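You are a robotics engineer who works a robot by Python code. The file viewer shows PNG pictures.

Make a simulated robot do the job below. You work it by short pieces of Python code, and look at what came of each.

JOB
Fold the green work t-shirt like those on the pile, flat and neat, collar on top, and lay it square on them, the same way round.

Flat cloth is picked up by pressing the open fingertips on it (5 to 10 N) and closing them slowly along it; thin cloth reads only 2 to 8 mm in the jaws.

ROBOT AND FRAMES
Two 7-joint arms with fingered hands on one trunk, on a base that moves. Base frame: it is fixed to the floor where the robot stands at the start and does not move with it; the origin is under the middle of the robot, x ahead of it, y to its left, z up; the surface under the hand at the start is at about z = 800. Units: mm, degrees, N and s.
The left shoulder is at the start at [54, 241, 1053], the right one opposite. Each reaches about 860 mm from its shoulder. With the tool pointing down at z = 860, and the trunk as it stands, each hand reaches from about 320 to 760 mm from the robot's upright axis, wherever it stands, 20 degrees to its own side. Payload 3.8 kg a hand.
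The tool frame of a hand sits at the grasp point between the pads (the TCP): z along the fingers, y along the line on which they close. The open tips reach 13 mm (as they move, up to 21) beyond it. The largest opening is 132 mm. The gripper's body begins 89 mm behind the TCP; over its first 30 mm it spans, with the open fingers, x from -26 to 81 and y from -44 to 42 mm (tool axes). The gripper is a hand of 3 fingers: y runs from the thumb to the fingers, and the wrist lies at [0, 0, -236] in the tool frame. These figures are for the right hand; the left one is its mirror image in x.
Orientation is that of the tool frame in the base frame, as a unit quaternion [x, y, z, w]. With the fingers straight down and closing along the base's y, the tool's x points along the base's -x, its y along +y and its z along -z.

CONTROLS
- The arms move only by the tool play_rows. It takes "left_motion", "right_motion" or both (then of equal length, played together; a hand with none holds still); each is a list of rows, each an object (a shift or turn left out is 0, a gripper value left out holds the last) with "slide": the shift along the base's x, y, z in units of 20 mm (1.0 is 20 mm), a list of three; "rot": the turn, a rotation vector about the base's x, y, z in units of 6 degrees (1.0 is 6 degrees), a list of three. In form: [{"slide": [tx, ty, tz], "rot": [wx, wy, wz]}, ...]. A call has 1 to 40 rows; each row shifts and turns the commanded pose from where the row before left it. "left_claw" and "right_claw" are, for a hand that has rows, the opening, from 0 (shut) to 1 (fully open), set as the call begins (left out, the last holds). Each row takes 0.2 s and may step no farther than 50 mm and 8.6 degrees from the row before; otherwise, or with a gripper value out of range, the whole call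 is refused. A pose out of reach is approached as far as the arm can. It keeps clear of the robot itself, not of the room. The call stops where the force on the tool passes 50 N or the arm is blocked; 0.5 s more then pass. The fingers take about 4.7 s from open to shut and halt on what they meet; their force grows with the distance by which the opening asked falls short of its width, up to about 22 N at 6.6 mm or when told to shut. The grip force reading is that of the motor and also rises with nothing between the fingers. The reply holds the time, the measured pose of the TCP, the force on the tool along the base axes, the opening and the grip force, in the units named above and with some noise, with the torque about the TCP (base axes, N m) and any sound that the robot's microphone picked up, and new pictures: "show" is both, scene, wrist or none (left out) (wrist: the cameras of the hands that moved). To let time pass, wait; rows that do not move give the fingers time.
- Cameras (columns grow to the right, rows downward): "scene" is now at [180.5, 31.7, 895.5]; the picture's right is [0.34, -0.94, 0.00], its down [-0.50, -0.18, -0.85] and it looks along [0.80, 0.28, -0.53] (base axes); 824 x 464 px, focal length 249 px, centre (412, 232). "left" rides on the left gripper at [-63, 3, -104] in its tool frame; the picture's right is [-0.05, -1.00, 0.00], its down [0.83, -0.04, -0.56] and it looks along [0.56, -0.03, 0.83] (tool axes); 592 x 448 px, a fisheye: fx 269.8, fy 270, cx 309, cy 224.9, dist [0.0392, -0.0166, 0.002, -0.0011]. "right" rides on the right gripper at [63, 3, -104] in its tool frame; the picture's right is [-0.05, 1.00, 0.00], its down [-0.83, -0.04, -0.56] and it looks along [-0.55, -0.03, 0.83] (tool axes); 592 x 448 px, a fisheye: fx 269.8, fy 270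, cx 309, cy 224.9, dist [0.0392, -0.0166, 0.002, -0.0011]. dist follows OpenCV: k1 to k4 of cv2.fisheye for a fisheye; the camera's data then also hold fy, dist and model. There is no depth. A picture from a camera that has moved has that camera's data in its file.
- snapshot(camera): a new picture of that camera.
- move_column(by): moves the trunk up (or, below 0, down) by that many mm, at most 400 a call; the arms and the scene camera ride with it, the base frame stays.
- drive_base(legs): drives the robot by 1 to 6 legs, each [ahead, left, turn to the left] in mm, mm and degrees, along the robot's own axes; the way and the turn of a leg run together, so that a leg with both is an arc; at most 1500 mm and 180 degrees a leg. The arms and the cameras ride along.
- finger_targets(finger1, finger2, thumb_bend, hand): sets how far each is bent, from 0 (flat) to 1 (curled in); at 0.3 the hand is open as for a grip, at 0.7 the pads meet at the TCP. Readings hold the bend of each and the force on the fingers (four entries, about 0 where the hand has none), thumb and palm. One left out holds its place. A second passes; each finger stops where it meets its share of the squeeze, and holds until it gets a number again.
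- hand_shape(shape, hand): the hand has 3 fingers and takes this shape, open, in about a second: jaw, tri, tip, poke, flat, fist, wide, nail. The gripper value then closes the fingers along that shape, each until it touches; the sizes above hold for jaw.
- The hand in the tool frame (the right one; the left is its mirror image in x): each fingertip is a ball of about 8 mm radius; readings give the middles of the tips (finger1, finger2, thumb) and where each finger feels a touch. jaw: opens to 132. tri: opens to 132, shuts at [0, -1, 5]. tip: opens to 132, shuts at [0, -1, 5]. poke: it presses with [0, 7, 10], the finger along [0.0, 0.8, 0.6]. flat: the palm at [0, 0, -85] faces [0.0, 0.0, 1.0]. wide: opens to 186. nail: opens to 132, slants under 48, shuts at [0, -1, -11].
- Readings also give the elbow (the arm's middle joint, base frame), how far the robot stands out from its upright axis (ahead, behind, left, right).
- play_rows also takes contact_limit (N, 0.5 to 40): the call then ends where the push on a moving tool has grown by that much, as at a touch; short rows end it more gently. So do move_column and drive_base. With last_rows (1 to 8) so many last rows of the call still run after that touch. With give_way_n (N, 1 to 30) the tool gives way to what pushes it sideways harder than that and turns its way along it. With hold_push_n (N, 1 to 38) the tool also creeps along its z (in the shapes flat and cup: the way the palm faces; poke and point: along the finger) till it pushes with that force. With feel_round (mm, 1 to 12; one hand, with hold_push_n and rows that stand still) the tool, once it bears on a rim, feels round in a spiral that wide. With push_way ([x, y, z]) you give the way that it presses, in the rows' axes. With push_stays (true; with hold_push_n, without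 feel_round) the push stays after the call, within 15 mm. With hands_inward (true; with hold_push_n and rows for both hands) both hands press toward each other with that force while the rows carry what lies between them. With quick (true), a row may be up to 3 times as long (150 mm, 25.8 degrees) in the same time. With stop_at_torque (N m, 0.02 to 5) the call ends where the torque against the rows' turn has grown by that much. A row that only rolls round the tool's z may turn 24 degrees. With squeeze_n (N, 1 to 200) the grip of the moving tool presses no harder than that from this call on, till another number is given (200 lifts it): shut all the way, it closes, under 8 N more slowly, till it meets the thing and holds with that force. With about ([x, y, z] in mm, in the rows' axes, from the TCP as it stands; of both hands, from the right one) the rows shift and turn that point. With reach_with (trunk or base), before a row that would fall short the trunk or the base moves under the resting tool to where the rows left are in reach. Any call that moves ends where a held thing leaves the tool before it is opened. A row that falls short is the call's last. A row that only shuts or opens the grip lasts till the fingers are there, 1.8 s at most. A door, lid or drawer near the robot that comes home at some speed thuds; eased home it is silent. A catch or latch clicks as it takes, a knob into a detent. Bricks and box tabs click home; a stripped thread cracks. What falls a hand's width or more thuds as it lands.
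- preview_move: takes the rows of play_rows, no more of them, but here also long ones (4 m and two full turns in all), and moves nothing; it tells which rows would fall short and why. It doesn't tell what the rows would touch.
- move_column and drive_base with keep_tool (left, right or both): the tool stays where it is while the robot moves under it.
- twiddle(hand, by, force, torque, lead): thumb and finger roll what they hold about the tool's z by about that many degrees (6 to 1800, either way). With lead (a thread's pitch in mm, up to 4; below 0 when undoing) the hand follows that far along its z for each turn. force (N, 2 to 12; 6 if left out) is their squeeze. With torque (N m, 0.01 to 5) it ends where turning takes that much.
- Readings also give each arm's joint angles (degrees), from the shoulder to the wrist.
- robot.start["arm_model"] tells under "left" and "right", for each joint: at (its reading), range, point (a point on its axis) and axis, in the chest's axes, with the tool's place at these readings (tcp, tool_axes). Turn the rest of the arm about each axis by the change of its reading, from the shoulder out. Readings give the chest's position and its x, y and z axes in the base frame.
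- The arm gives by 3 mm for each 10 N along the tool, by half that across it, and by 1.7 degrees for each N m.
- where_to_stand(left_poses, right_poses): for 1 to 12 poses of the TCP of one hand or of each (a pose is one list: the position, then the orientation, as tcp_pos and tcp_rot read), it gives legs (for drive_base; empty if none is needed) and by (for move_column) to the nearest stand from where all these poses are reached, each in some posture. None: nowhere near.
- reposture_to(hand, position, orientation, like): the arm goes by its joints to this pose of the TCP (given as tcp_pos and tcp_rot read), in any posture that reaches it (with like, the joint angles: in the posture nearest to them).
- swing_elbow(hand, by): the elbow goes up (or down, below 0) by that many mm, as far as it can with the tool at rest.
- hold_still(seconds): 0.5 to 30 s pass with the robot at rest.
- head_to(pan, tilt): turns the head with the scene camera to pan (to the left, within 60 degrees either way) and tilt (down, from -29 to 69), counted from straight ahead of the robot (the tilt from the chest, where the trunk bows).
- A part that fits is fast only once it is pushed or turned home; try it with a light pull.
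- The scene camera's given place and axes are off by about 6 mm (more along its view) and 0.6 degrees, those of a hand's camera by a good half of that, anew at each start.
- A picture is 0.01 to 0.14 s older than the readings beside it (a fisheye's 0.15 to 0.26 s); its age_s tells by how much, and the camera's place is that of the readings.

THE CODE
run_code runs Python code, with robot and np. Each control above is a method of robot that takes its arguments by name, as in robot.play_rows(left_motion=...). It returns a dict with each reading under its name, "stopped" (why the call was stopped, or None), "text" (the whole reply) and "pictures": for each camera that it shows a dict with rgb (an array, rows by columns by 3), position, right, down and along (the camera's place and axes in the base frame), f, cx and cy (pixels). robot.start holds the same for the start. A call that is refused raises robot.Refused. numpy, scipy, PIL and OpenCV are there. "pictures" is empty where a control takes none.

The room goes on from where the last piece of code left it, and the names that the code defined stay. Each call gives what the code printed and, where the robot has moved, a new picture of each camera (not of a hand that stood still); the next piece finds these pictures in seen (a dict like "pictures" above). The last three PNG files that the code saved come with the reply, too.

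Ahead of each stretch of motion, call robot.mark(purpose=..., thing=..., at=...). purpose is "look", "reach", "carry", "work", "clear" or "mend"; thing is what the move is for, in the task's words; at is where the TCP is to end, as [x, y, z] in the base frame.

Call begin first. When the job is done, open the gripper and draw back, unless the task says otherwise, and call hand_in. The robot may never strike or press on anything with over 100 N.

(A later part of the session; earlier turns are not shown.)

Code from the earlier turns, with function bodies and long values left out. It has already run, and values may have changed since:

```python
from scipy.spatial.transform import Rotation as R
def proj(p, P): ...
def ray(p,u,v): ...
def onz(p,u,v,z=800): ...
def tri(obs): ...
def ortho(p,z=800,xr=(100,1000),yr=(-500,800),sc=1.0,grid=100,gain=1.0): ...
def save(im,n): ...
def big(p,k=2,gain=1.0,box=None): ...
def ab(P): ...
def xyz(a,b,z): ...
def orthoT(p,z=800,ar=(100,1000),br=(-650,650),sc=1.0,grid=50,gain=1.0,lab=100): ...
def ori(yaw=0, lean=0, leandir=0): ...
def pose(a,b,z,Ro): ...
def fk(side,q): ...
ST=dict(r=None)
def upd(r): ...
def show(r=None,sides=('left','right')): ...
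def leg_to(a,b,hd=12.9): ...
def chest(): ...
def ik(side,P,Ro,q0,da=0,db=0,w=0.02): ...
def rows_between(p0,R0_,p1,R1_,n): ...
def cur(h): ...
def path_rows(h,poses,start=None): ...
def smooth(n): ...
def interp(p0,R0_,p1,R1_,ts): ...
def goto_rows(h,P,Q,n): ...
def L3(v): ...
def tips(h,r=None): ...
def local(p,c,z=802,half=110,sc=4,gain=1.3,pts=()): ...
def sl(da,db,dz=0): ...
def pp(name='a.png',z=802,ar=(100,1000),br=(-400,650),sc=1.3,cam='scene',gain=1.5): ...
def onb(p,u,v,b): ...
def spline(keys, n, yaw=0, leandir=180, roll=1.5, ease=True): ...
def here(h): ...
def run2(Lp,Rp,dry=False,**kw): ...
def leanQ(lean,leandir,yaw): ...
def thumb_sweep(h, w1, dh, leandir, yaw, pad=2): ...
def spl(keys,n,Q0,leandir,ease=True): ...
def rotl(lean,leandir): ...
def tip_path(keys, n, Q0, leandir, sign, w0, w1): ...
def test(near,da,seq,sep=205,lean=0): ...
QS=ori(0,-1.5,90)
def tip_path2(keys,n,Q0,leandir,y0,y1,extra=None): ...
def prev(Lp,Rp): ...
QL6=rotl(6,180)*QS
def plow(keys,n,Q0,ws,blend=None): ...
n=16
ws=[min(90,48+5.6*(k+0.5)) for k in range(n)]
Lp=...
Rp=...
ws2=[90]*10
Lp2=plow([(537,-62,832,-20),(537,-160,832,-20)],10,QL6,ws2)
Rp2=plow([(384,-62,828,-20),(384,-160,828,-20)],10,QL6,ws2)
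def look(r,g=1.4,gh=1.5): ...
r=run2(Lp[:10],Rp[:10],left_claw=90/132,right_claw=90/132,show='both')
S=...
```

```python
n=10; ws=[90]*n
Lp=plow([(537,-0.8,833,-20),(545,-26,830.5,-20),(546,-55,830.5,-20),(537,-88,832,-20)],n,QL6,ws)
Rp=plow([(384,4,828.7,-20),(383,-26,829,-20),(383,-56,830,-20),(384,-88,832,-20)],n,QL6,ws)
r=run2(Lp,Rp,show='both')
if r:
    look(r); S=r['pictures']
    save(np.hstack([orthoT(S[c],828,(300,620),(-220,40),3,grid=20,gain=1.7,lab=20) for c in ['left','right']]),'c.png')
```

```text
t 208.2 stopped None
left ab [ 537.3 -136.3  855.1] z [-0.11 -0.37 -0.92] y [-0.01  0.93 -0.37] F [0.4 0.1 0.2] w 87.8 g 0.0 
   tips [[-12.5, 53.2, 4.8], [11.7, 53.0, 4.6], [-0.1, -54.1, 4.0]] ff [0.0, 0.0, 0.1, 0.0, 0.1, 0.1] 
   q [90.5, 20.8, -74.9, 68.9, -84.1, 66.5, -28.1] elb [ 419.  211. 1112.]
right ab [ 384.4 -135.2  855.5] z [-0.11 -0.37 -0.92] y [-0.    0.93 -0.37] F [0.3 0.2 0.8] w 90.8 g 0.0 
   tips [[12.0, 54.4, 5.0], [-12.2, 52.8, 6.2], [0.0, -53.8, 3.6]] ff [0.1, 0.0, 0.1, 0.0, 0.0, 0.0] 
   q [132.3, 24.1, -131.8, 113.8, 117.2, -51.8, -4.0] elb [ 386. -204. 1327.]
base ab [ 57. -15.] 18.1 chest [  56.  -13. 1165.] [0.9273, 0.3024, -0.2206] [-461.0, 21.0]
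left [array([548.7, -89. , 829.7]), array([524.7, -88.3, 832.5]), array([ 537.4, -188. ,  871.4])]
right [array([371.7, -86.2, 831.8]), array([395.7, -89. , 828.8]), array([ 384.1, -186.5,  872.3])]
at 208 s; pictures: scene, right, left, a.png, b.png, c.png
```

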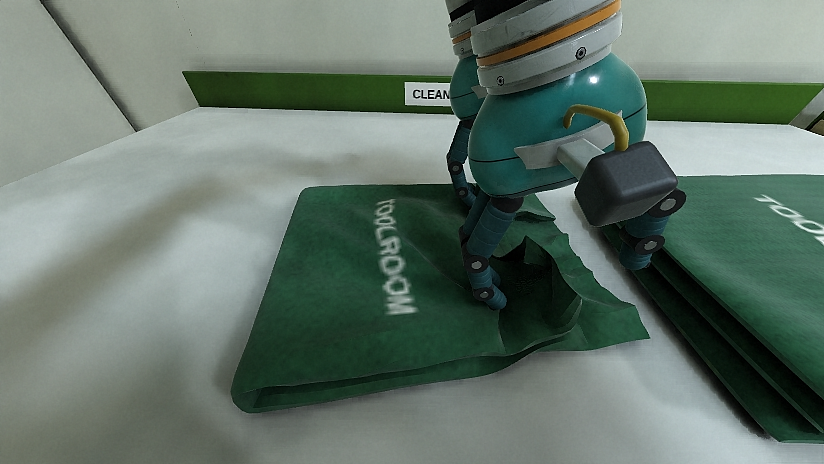

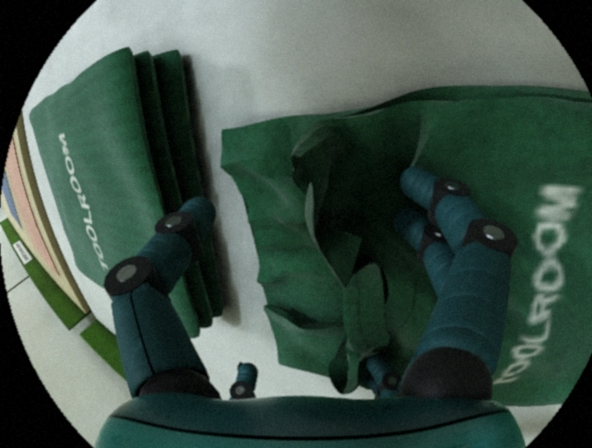

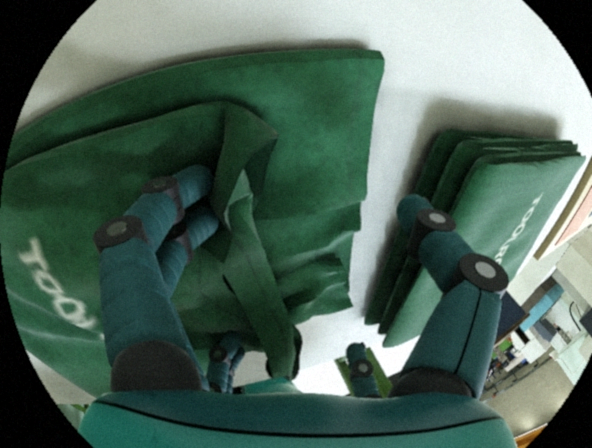

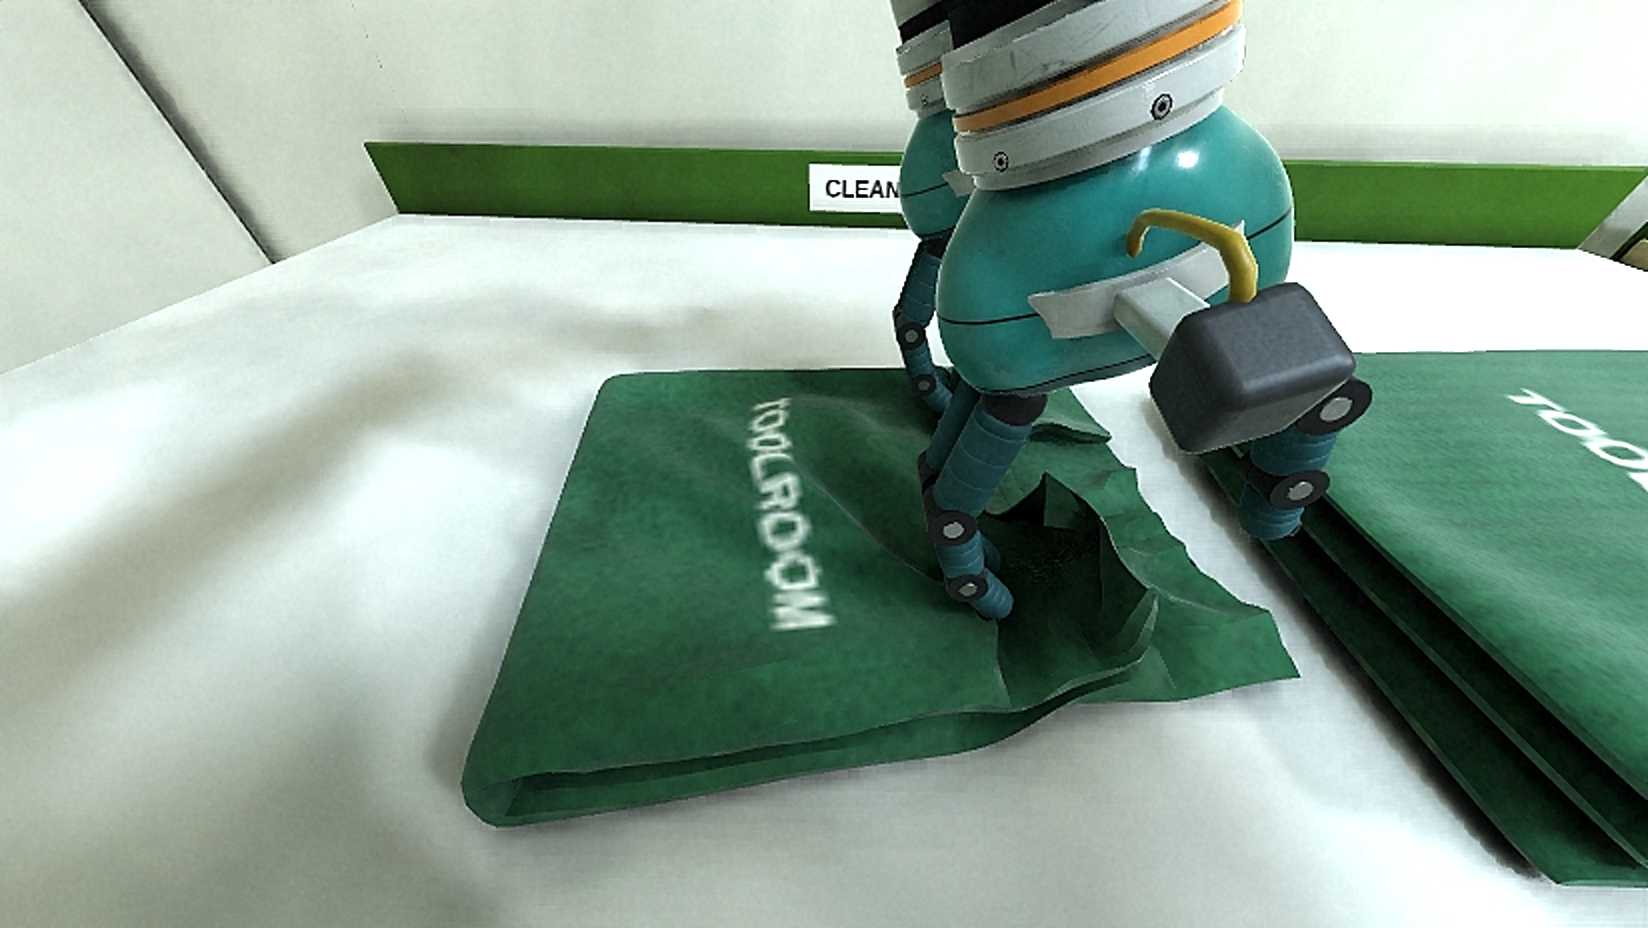

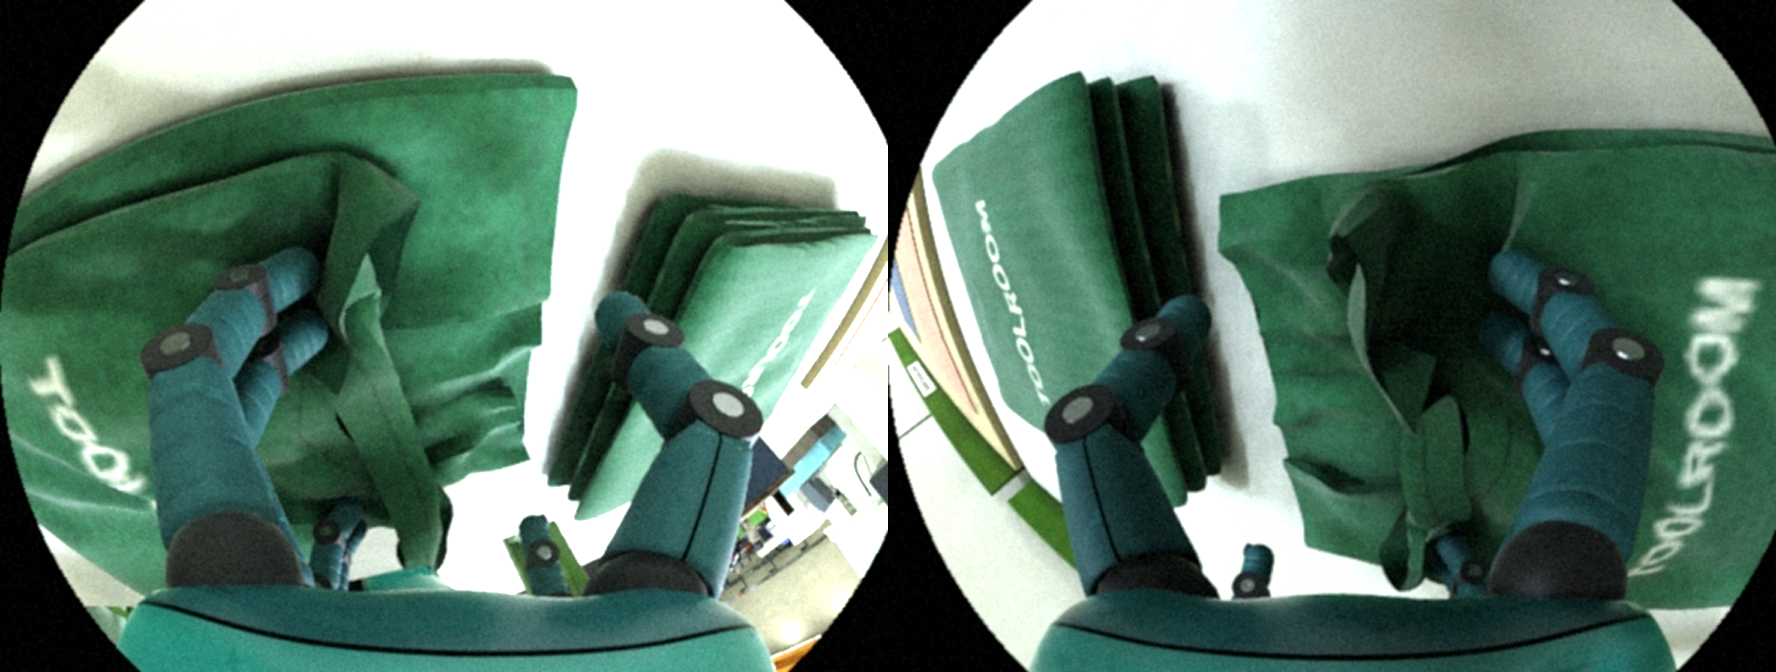

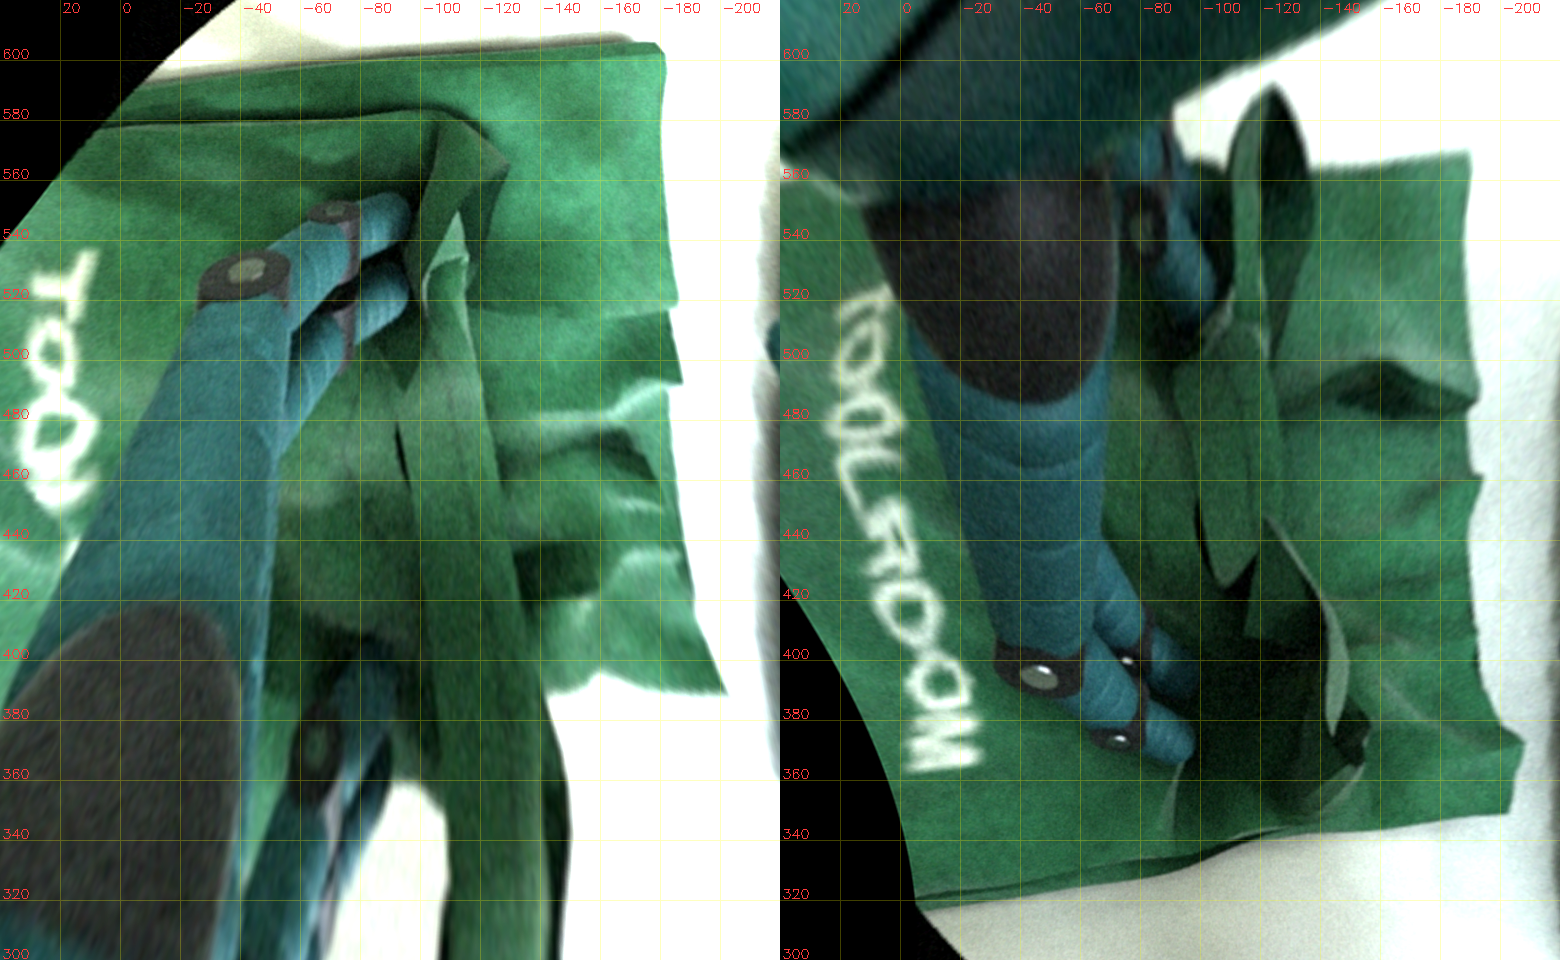

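```python
S={c:robot.snapshot(camera=c)['pictures'][c] for c in ['scene','left','right']}
def gam(im,g=0.6,k=1.5): return np.clip(255*k*(im/255.)**g,0,255).astype(np.uint8)
save(gam(big(S['scene'],6,1,(440,170,660,380))),'a.png')
save(gam(big(S['right'],4,1,(220,100,480,410))),'b.png')
save(gam(big(S['left'],4,1,(130,80,390,410))),'c.png')
```

```text
at 209 s; pictures: a.png, b.png, c.png
```

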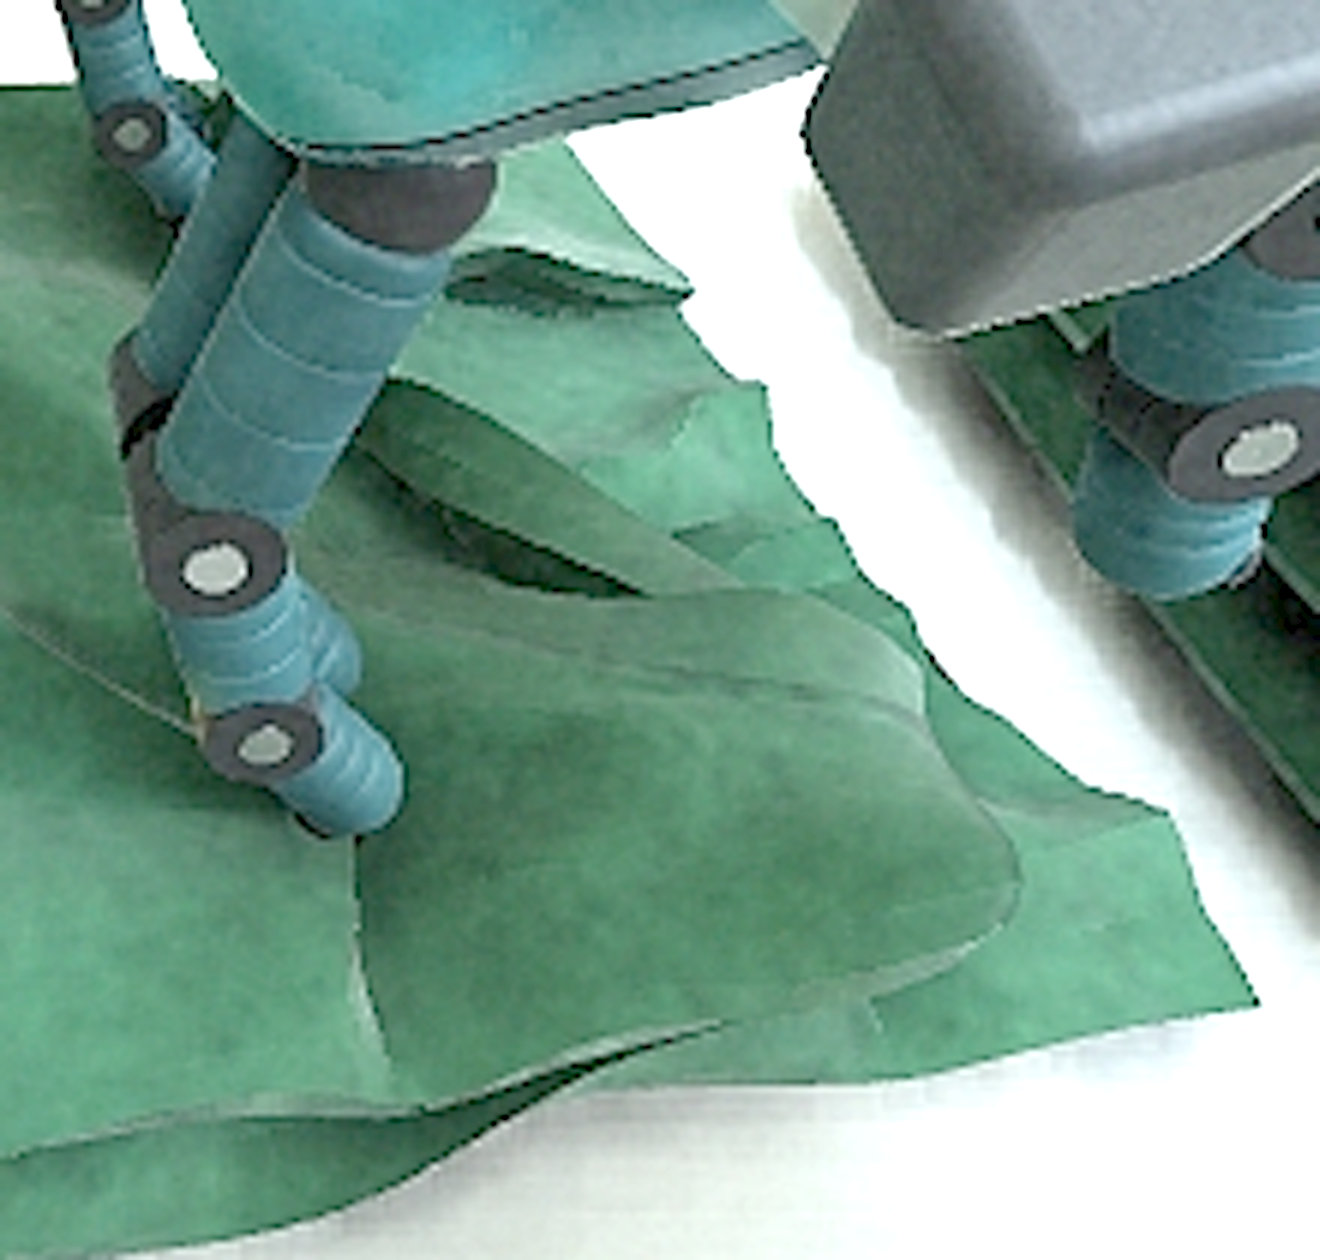

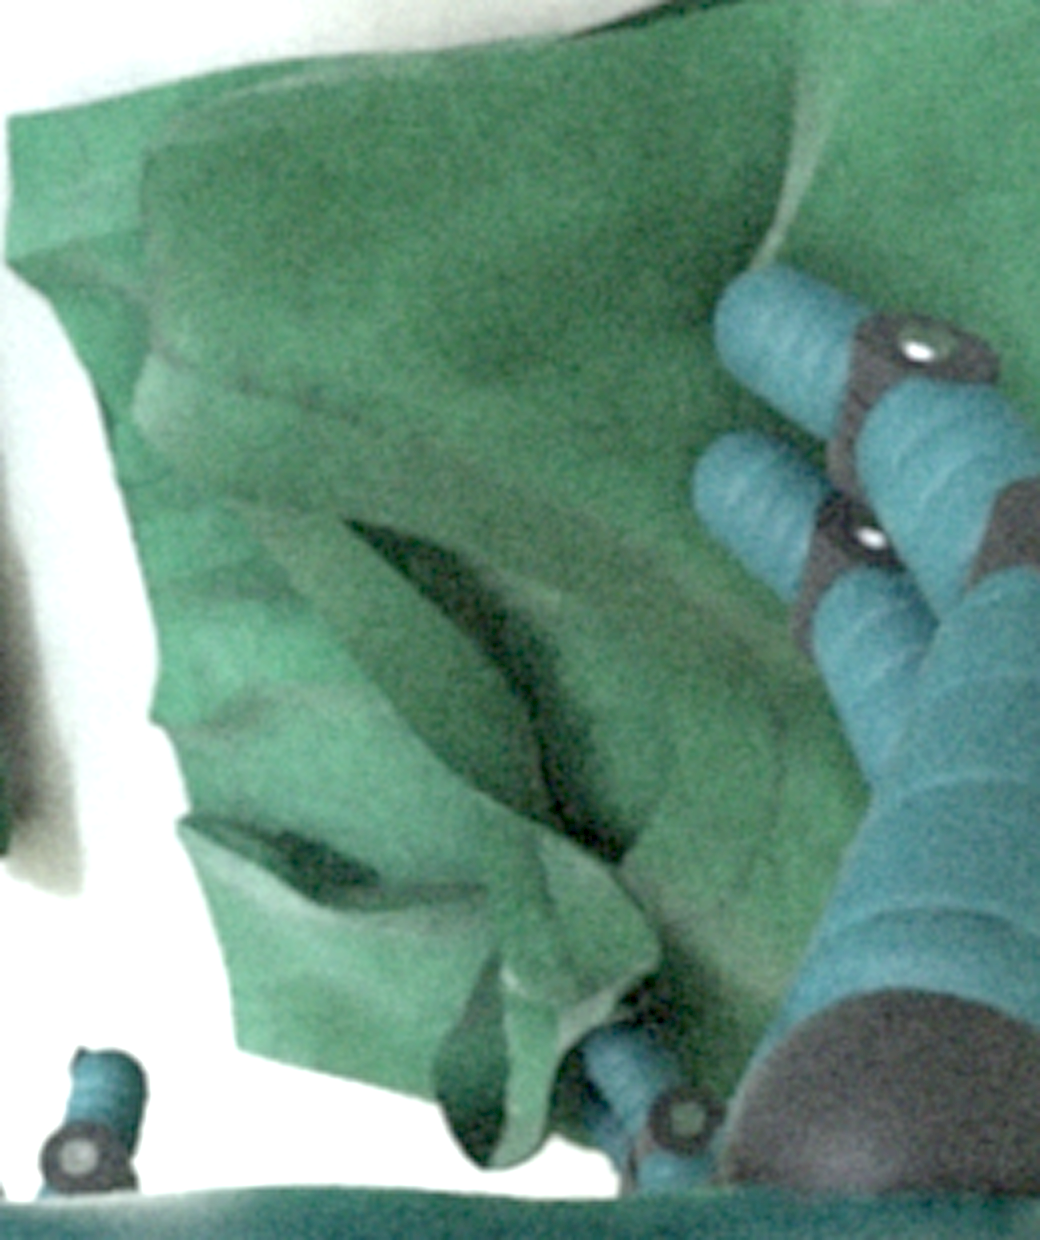

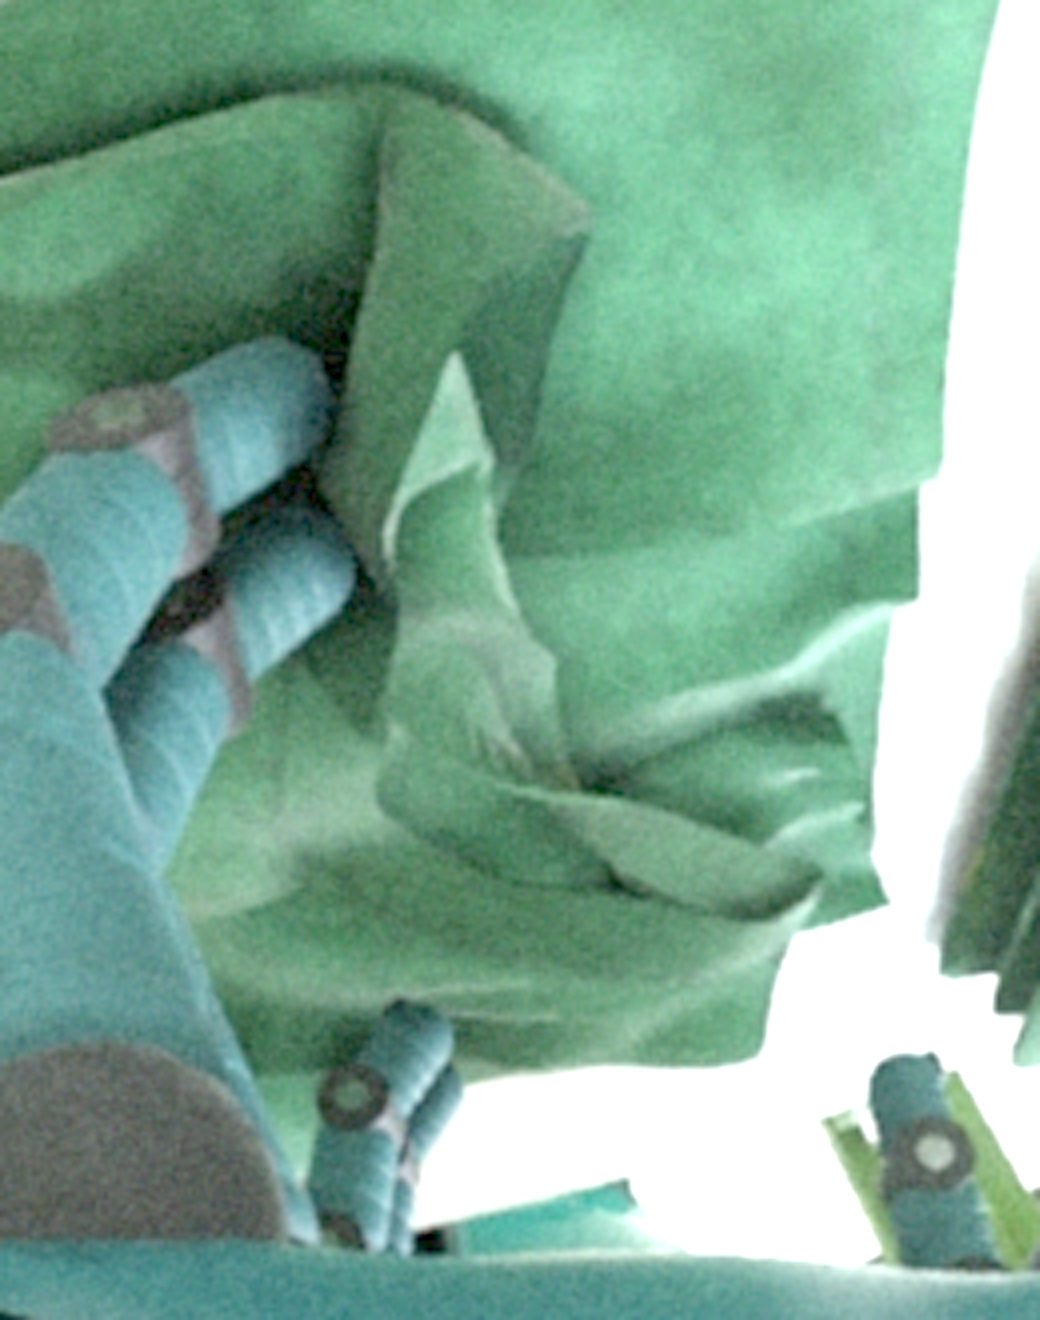

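```python
n=7; ws=[90]*n
Lp=plow([(536.7,-88.6,831,-20),(533,-110,834,-20),(532,-135,836,-20)],n,QL6,ws)
r=run2(Lp,None,show='both')
def snap3(g=0.6):
    global S
    S={c:robot.snapshot(camera=c)['pictures'][c] for c in ['scene','left','right']}
    save(gam(big(S['scene'],2,1),0.75,1.4),'a.png')
    save(np.hstack([gam(big(S[h],2,1,(80,40,520,410)),0.7,1.5) for h in ['left','right']]),'b.png')
if r:
    robot.hold_still(seconds=0.5); snap3()
```

```text
t 210.9 stopped None
left ab [ 533.  -182.6  861.1] z [-0.1  -0.36 -0.93] y [ 0.    0.93 -0.36] F [0.3 0.3 0.3] w 87.8 g 0.1 
   tips [[-12.5, 53.2, 4.8], [11.7, 53.0, 4.6], [-0.1, -54.1, 4.0]] ff [0.1, 0.0, 0.2, 0.0, 0.0, 0.0] 
   q [93.5, 12.9, -74.8, 60.6, -84.0, 67.1, -28.3] elb [ 414.  163. 1116.]
right ab [ 384.5 -135.   855.9] z [-0.11 -0.37 -0.92] y [-0.    0.93 -0.37] F [ 0.2 -0.1  0.5] w 90.4 g 0.1 
   tips [[12.0, 54.4, 5.0], [-12.2, 52.8, 6.2], [0.0, -53.8, 3.6]] ff [0.0, 0.1, 0.1, 0.1, 0.0, 0.0] 
   q [132.3, 24.1, -131.8, 113.7, 117.2, -51.9, -4.0] elb [ 386. -204. 1327.]
base ab [ 57. -15.] 18.1 chest [  56.  -13. 1165.] [0.9273, 0.3024, -0.2206] [-461.0, 21.0]
at 211 s; pictures: scene, left, a.png, b.png
```

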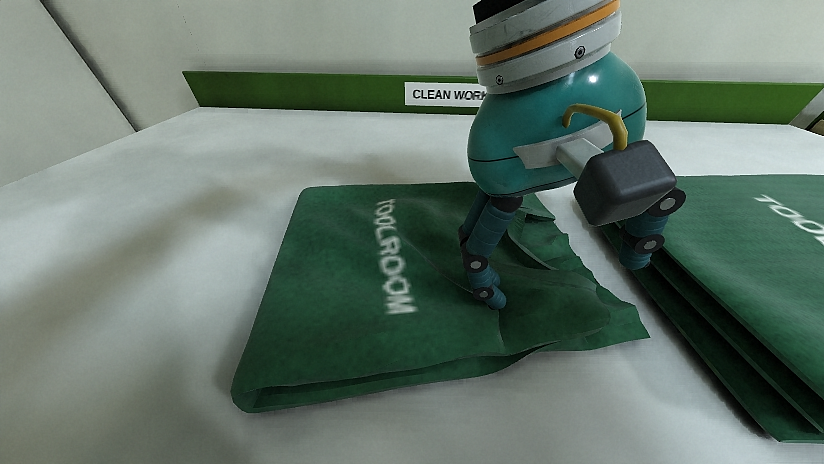

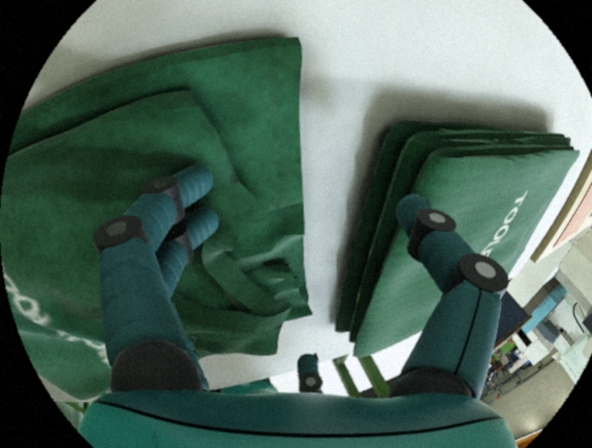

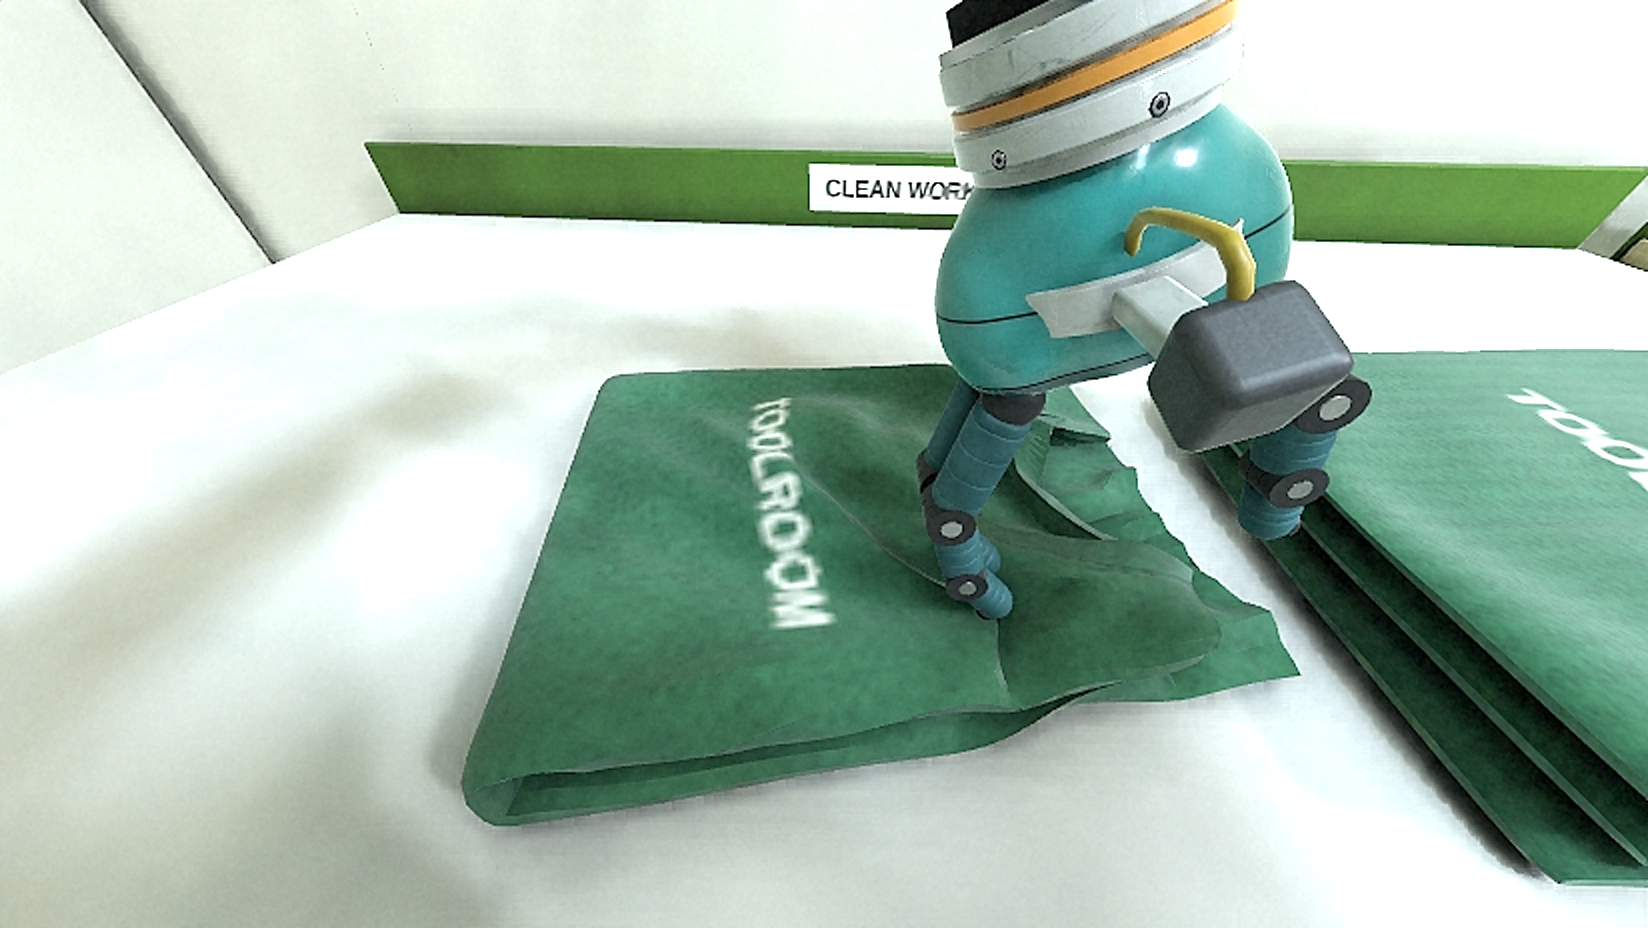

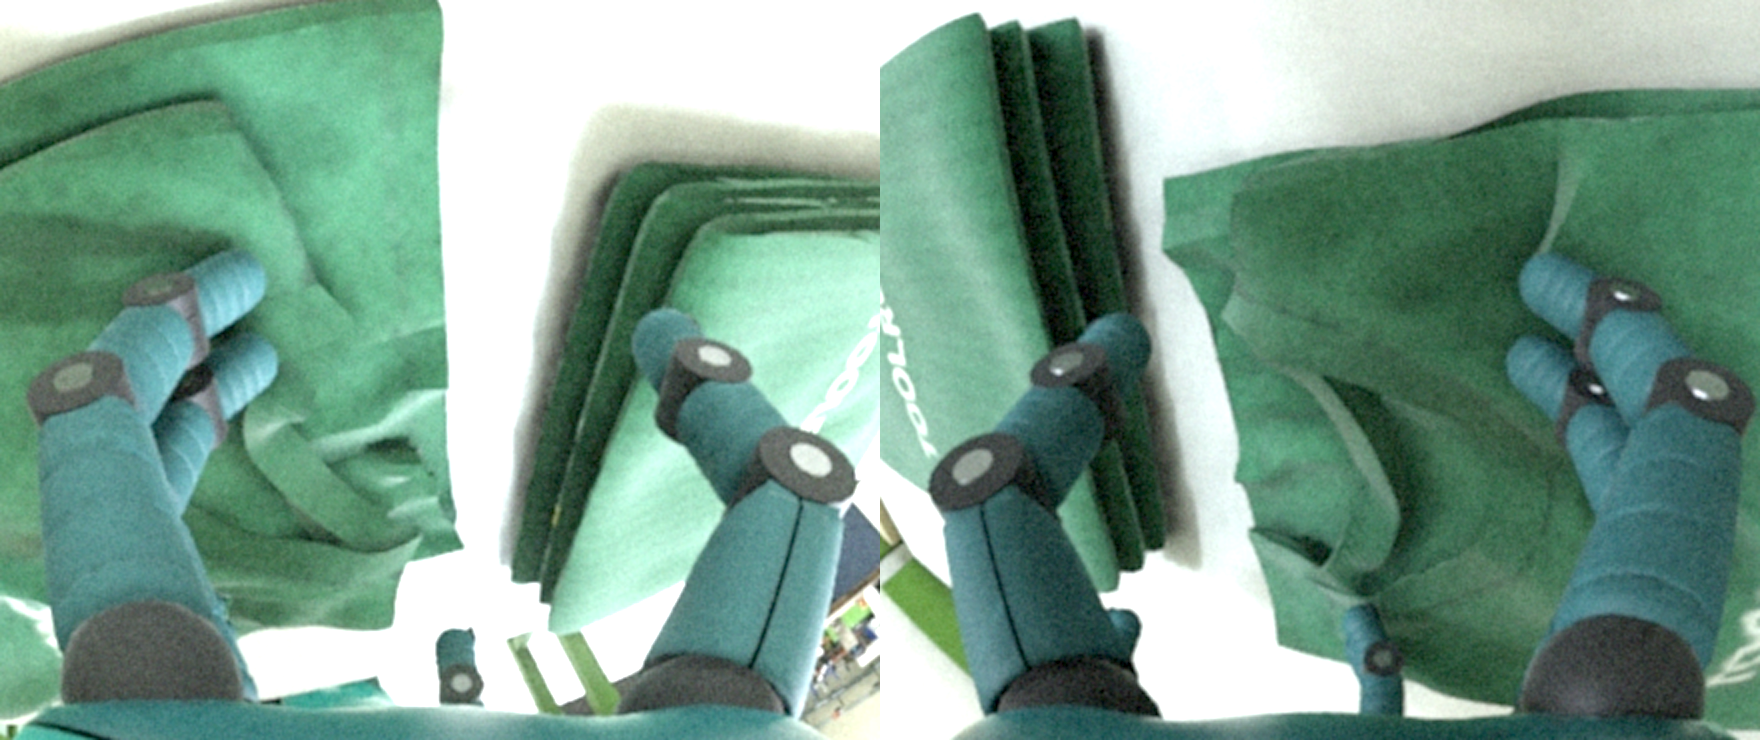

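```python
S={c:robot.snapshot(camera=c)['pictures'][c] for c in ['scene','left','right']}
save(gam(np.hstack([orthoT(S[c],828,(300,620),(-240,20),3,grid=20,gain=1,lab=20) for c in ['left','right']]),0.7,1.5),'c.png')
save(gam(big(S['scene'],6,1,(470,180,660,370))),'a.png')
save(np.hstack([gam(big(S['left'],6,1,(180,210,320,370))),gam(big(S['right'],6,1,(230,200,370,360)))]),'b.png')
```

```text
at 211 s; pictures: c.png, a.png, b.png
```

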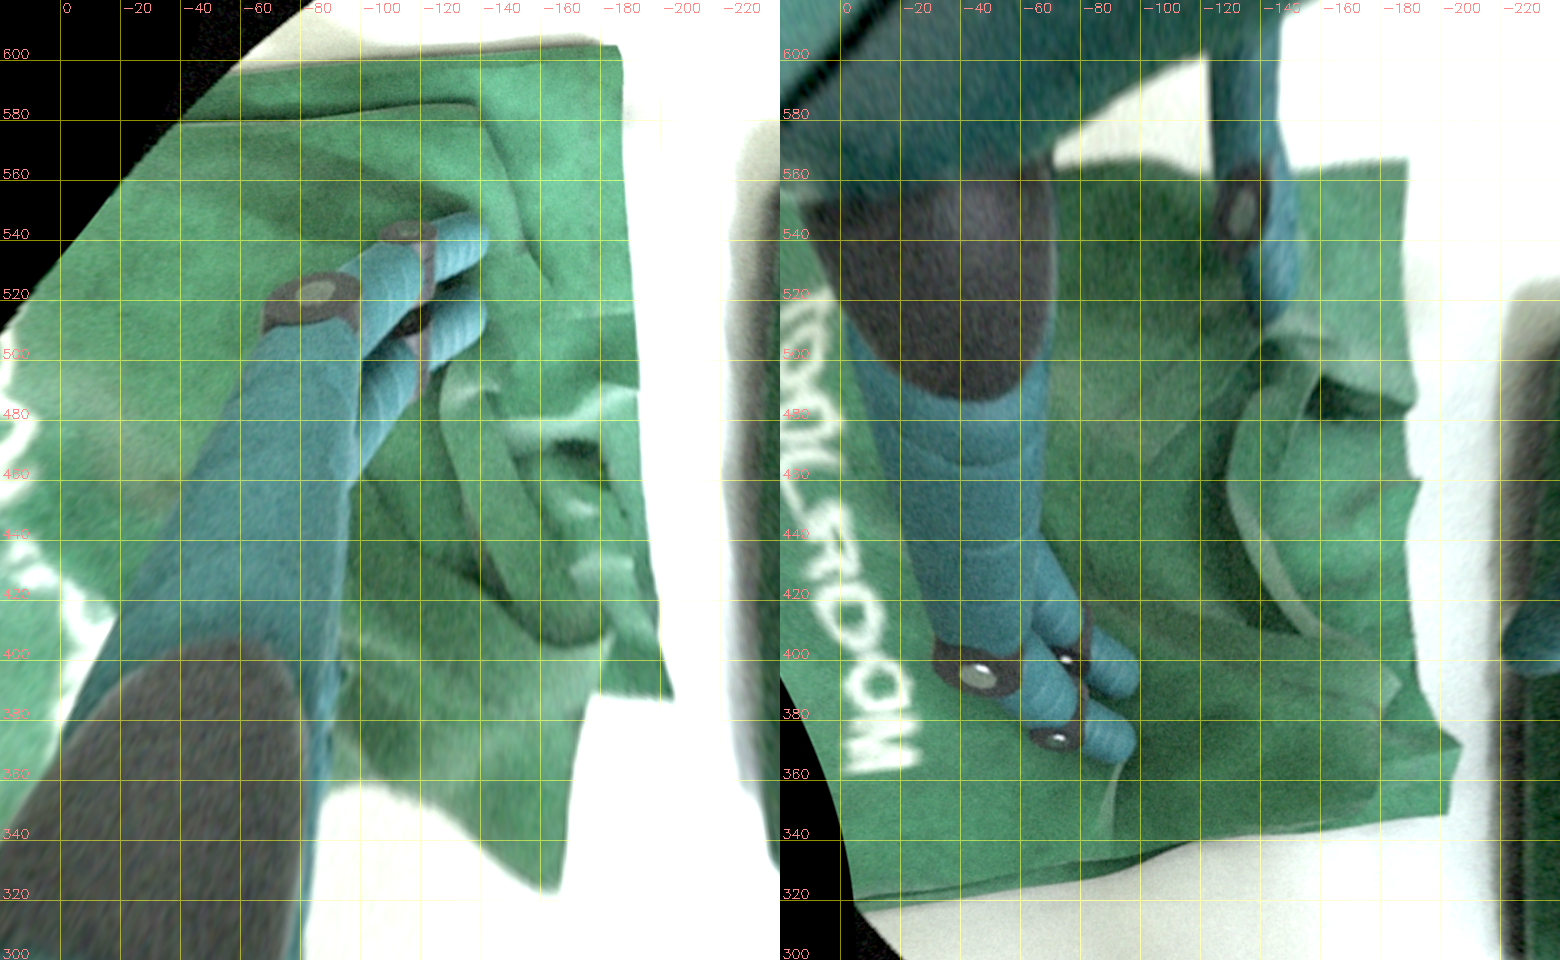

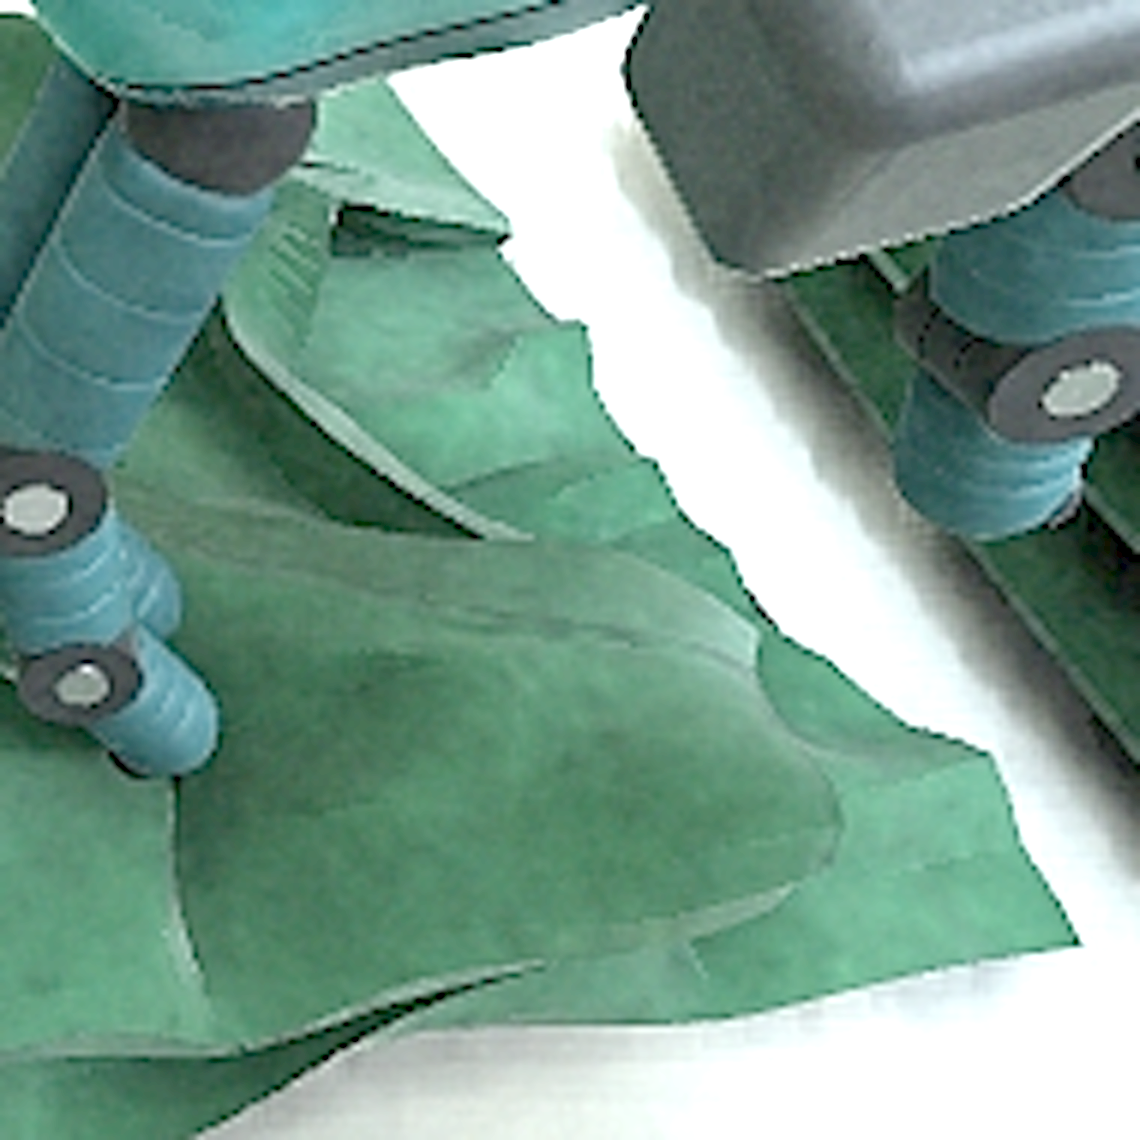

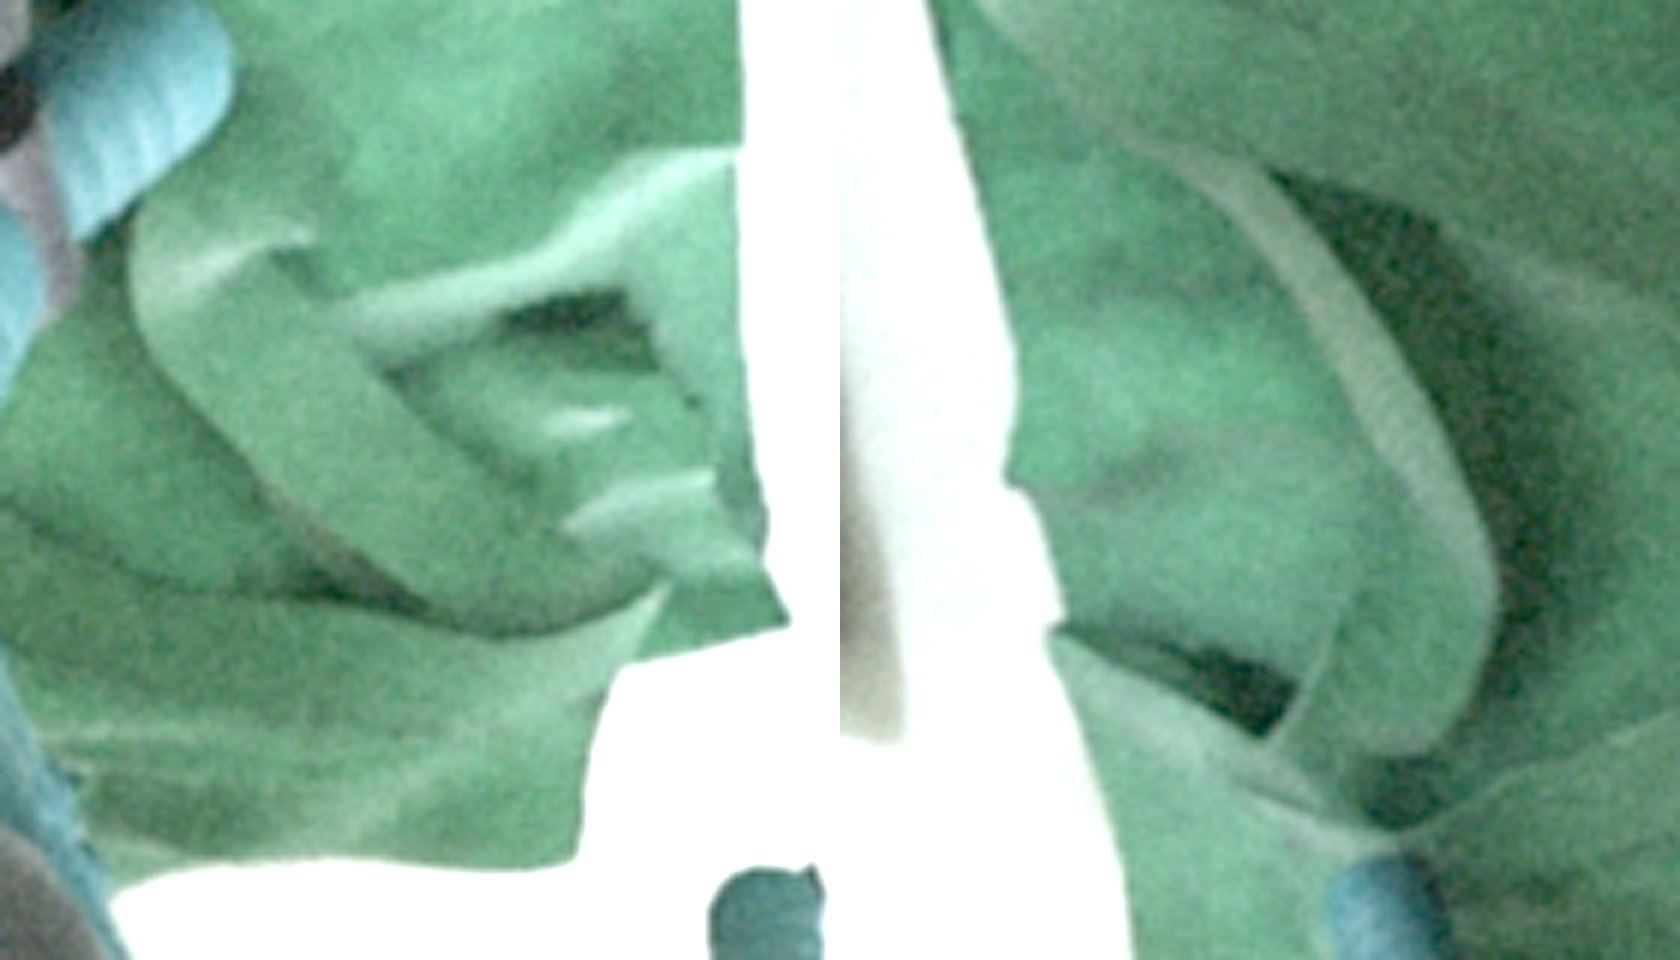

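```python
save(gam(orthoT(S['scene'],812,(240,660),(-300,220),2.8,grid=20,gain=1,lab=40),0.8,1.3),'a.png')
for nm,(u,v,z) in dict(near_fold_mid=(231,392,812),near_fold_bot=(247,413,801),far_fold=(301,190,812),far_fold_top=(306,187,818),near_hem=(650,338,802),mid_fold=(268,285,812)).items():
    print(nm,ab(onz(S['scene'],u,v,z)).round(1))
print(ab(S['scene']['position']).round())
print(robot.start['arm_model']['right']['range'])
print(robot.start['arm_model']['left']['range'])
print(ST['r']['stands out'])
```

```text
near_fold_mid [306.7 114.8 812. ]
near_fold_bot [296.6 103.3 801. ]
far_fold [573.  151.4 812. ]
far_fold_top [571.7 141.8 818. ]
near_hem [ 348.7 -223.   802. ]
mid_fold [399.4 127.6 812. ]
[ 250.  -14. 1016.]
[[-66.0, 170.0], [-23.0, 147.0], [-147.0, 147.0], [2.0, 144.0], [-164.0, 164.0], [-115.0, 115.0], [-172.0, 172.0]]
[[-66.0, 170.0], [-23.0, 147.0], [-147.0, 147.0], [2.0, 144.0], [-164.0, 164.0], [-115.0, 115.0], [-172.0, 172.0]]
[570.0, 280.0, 310.0, 300.0]
at 211 s; pictures: a.png
```

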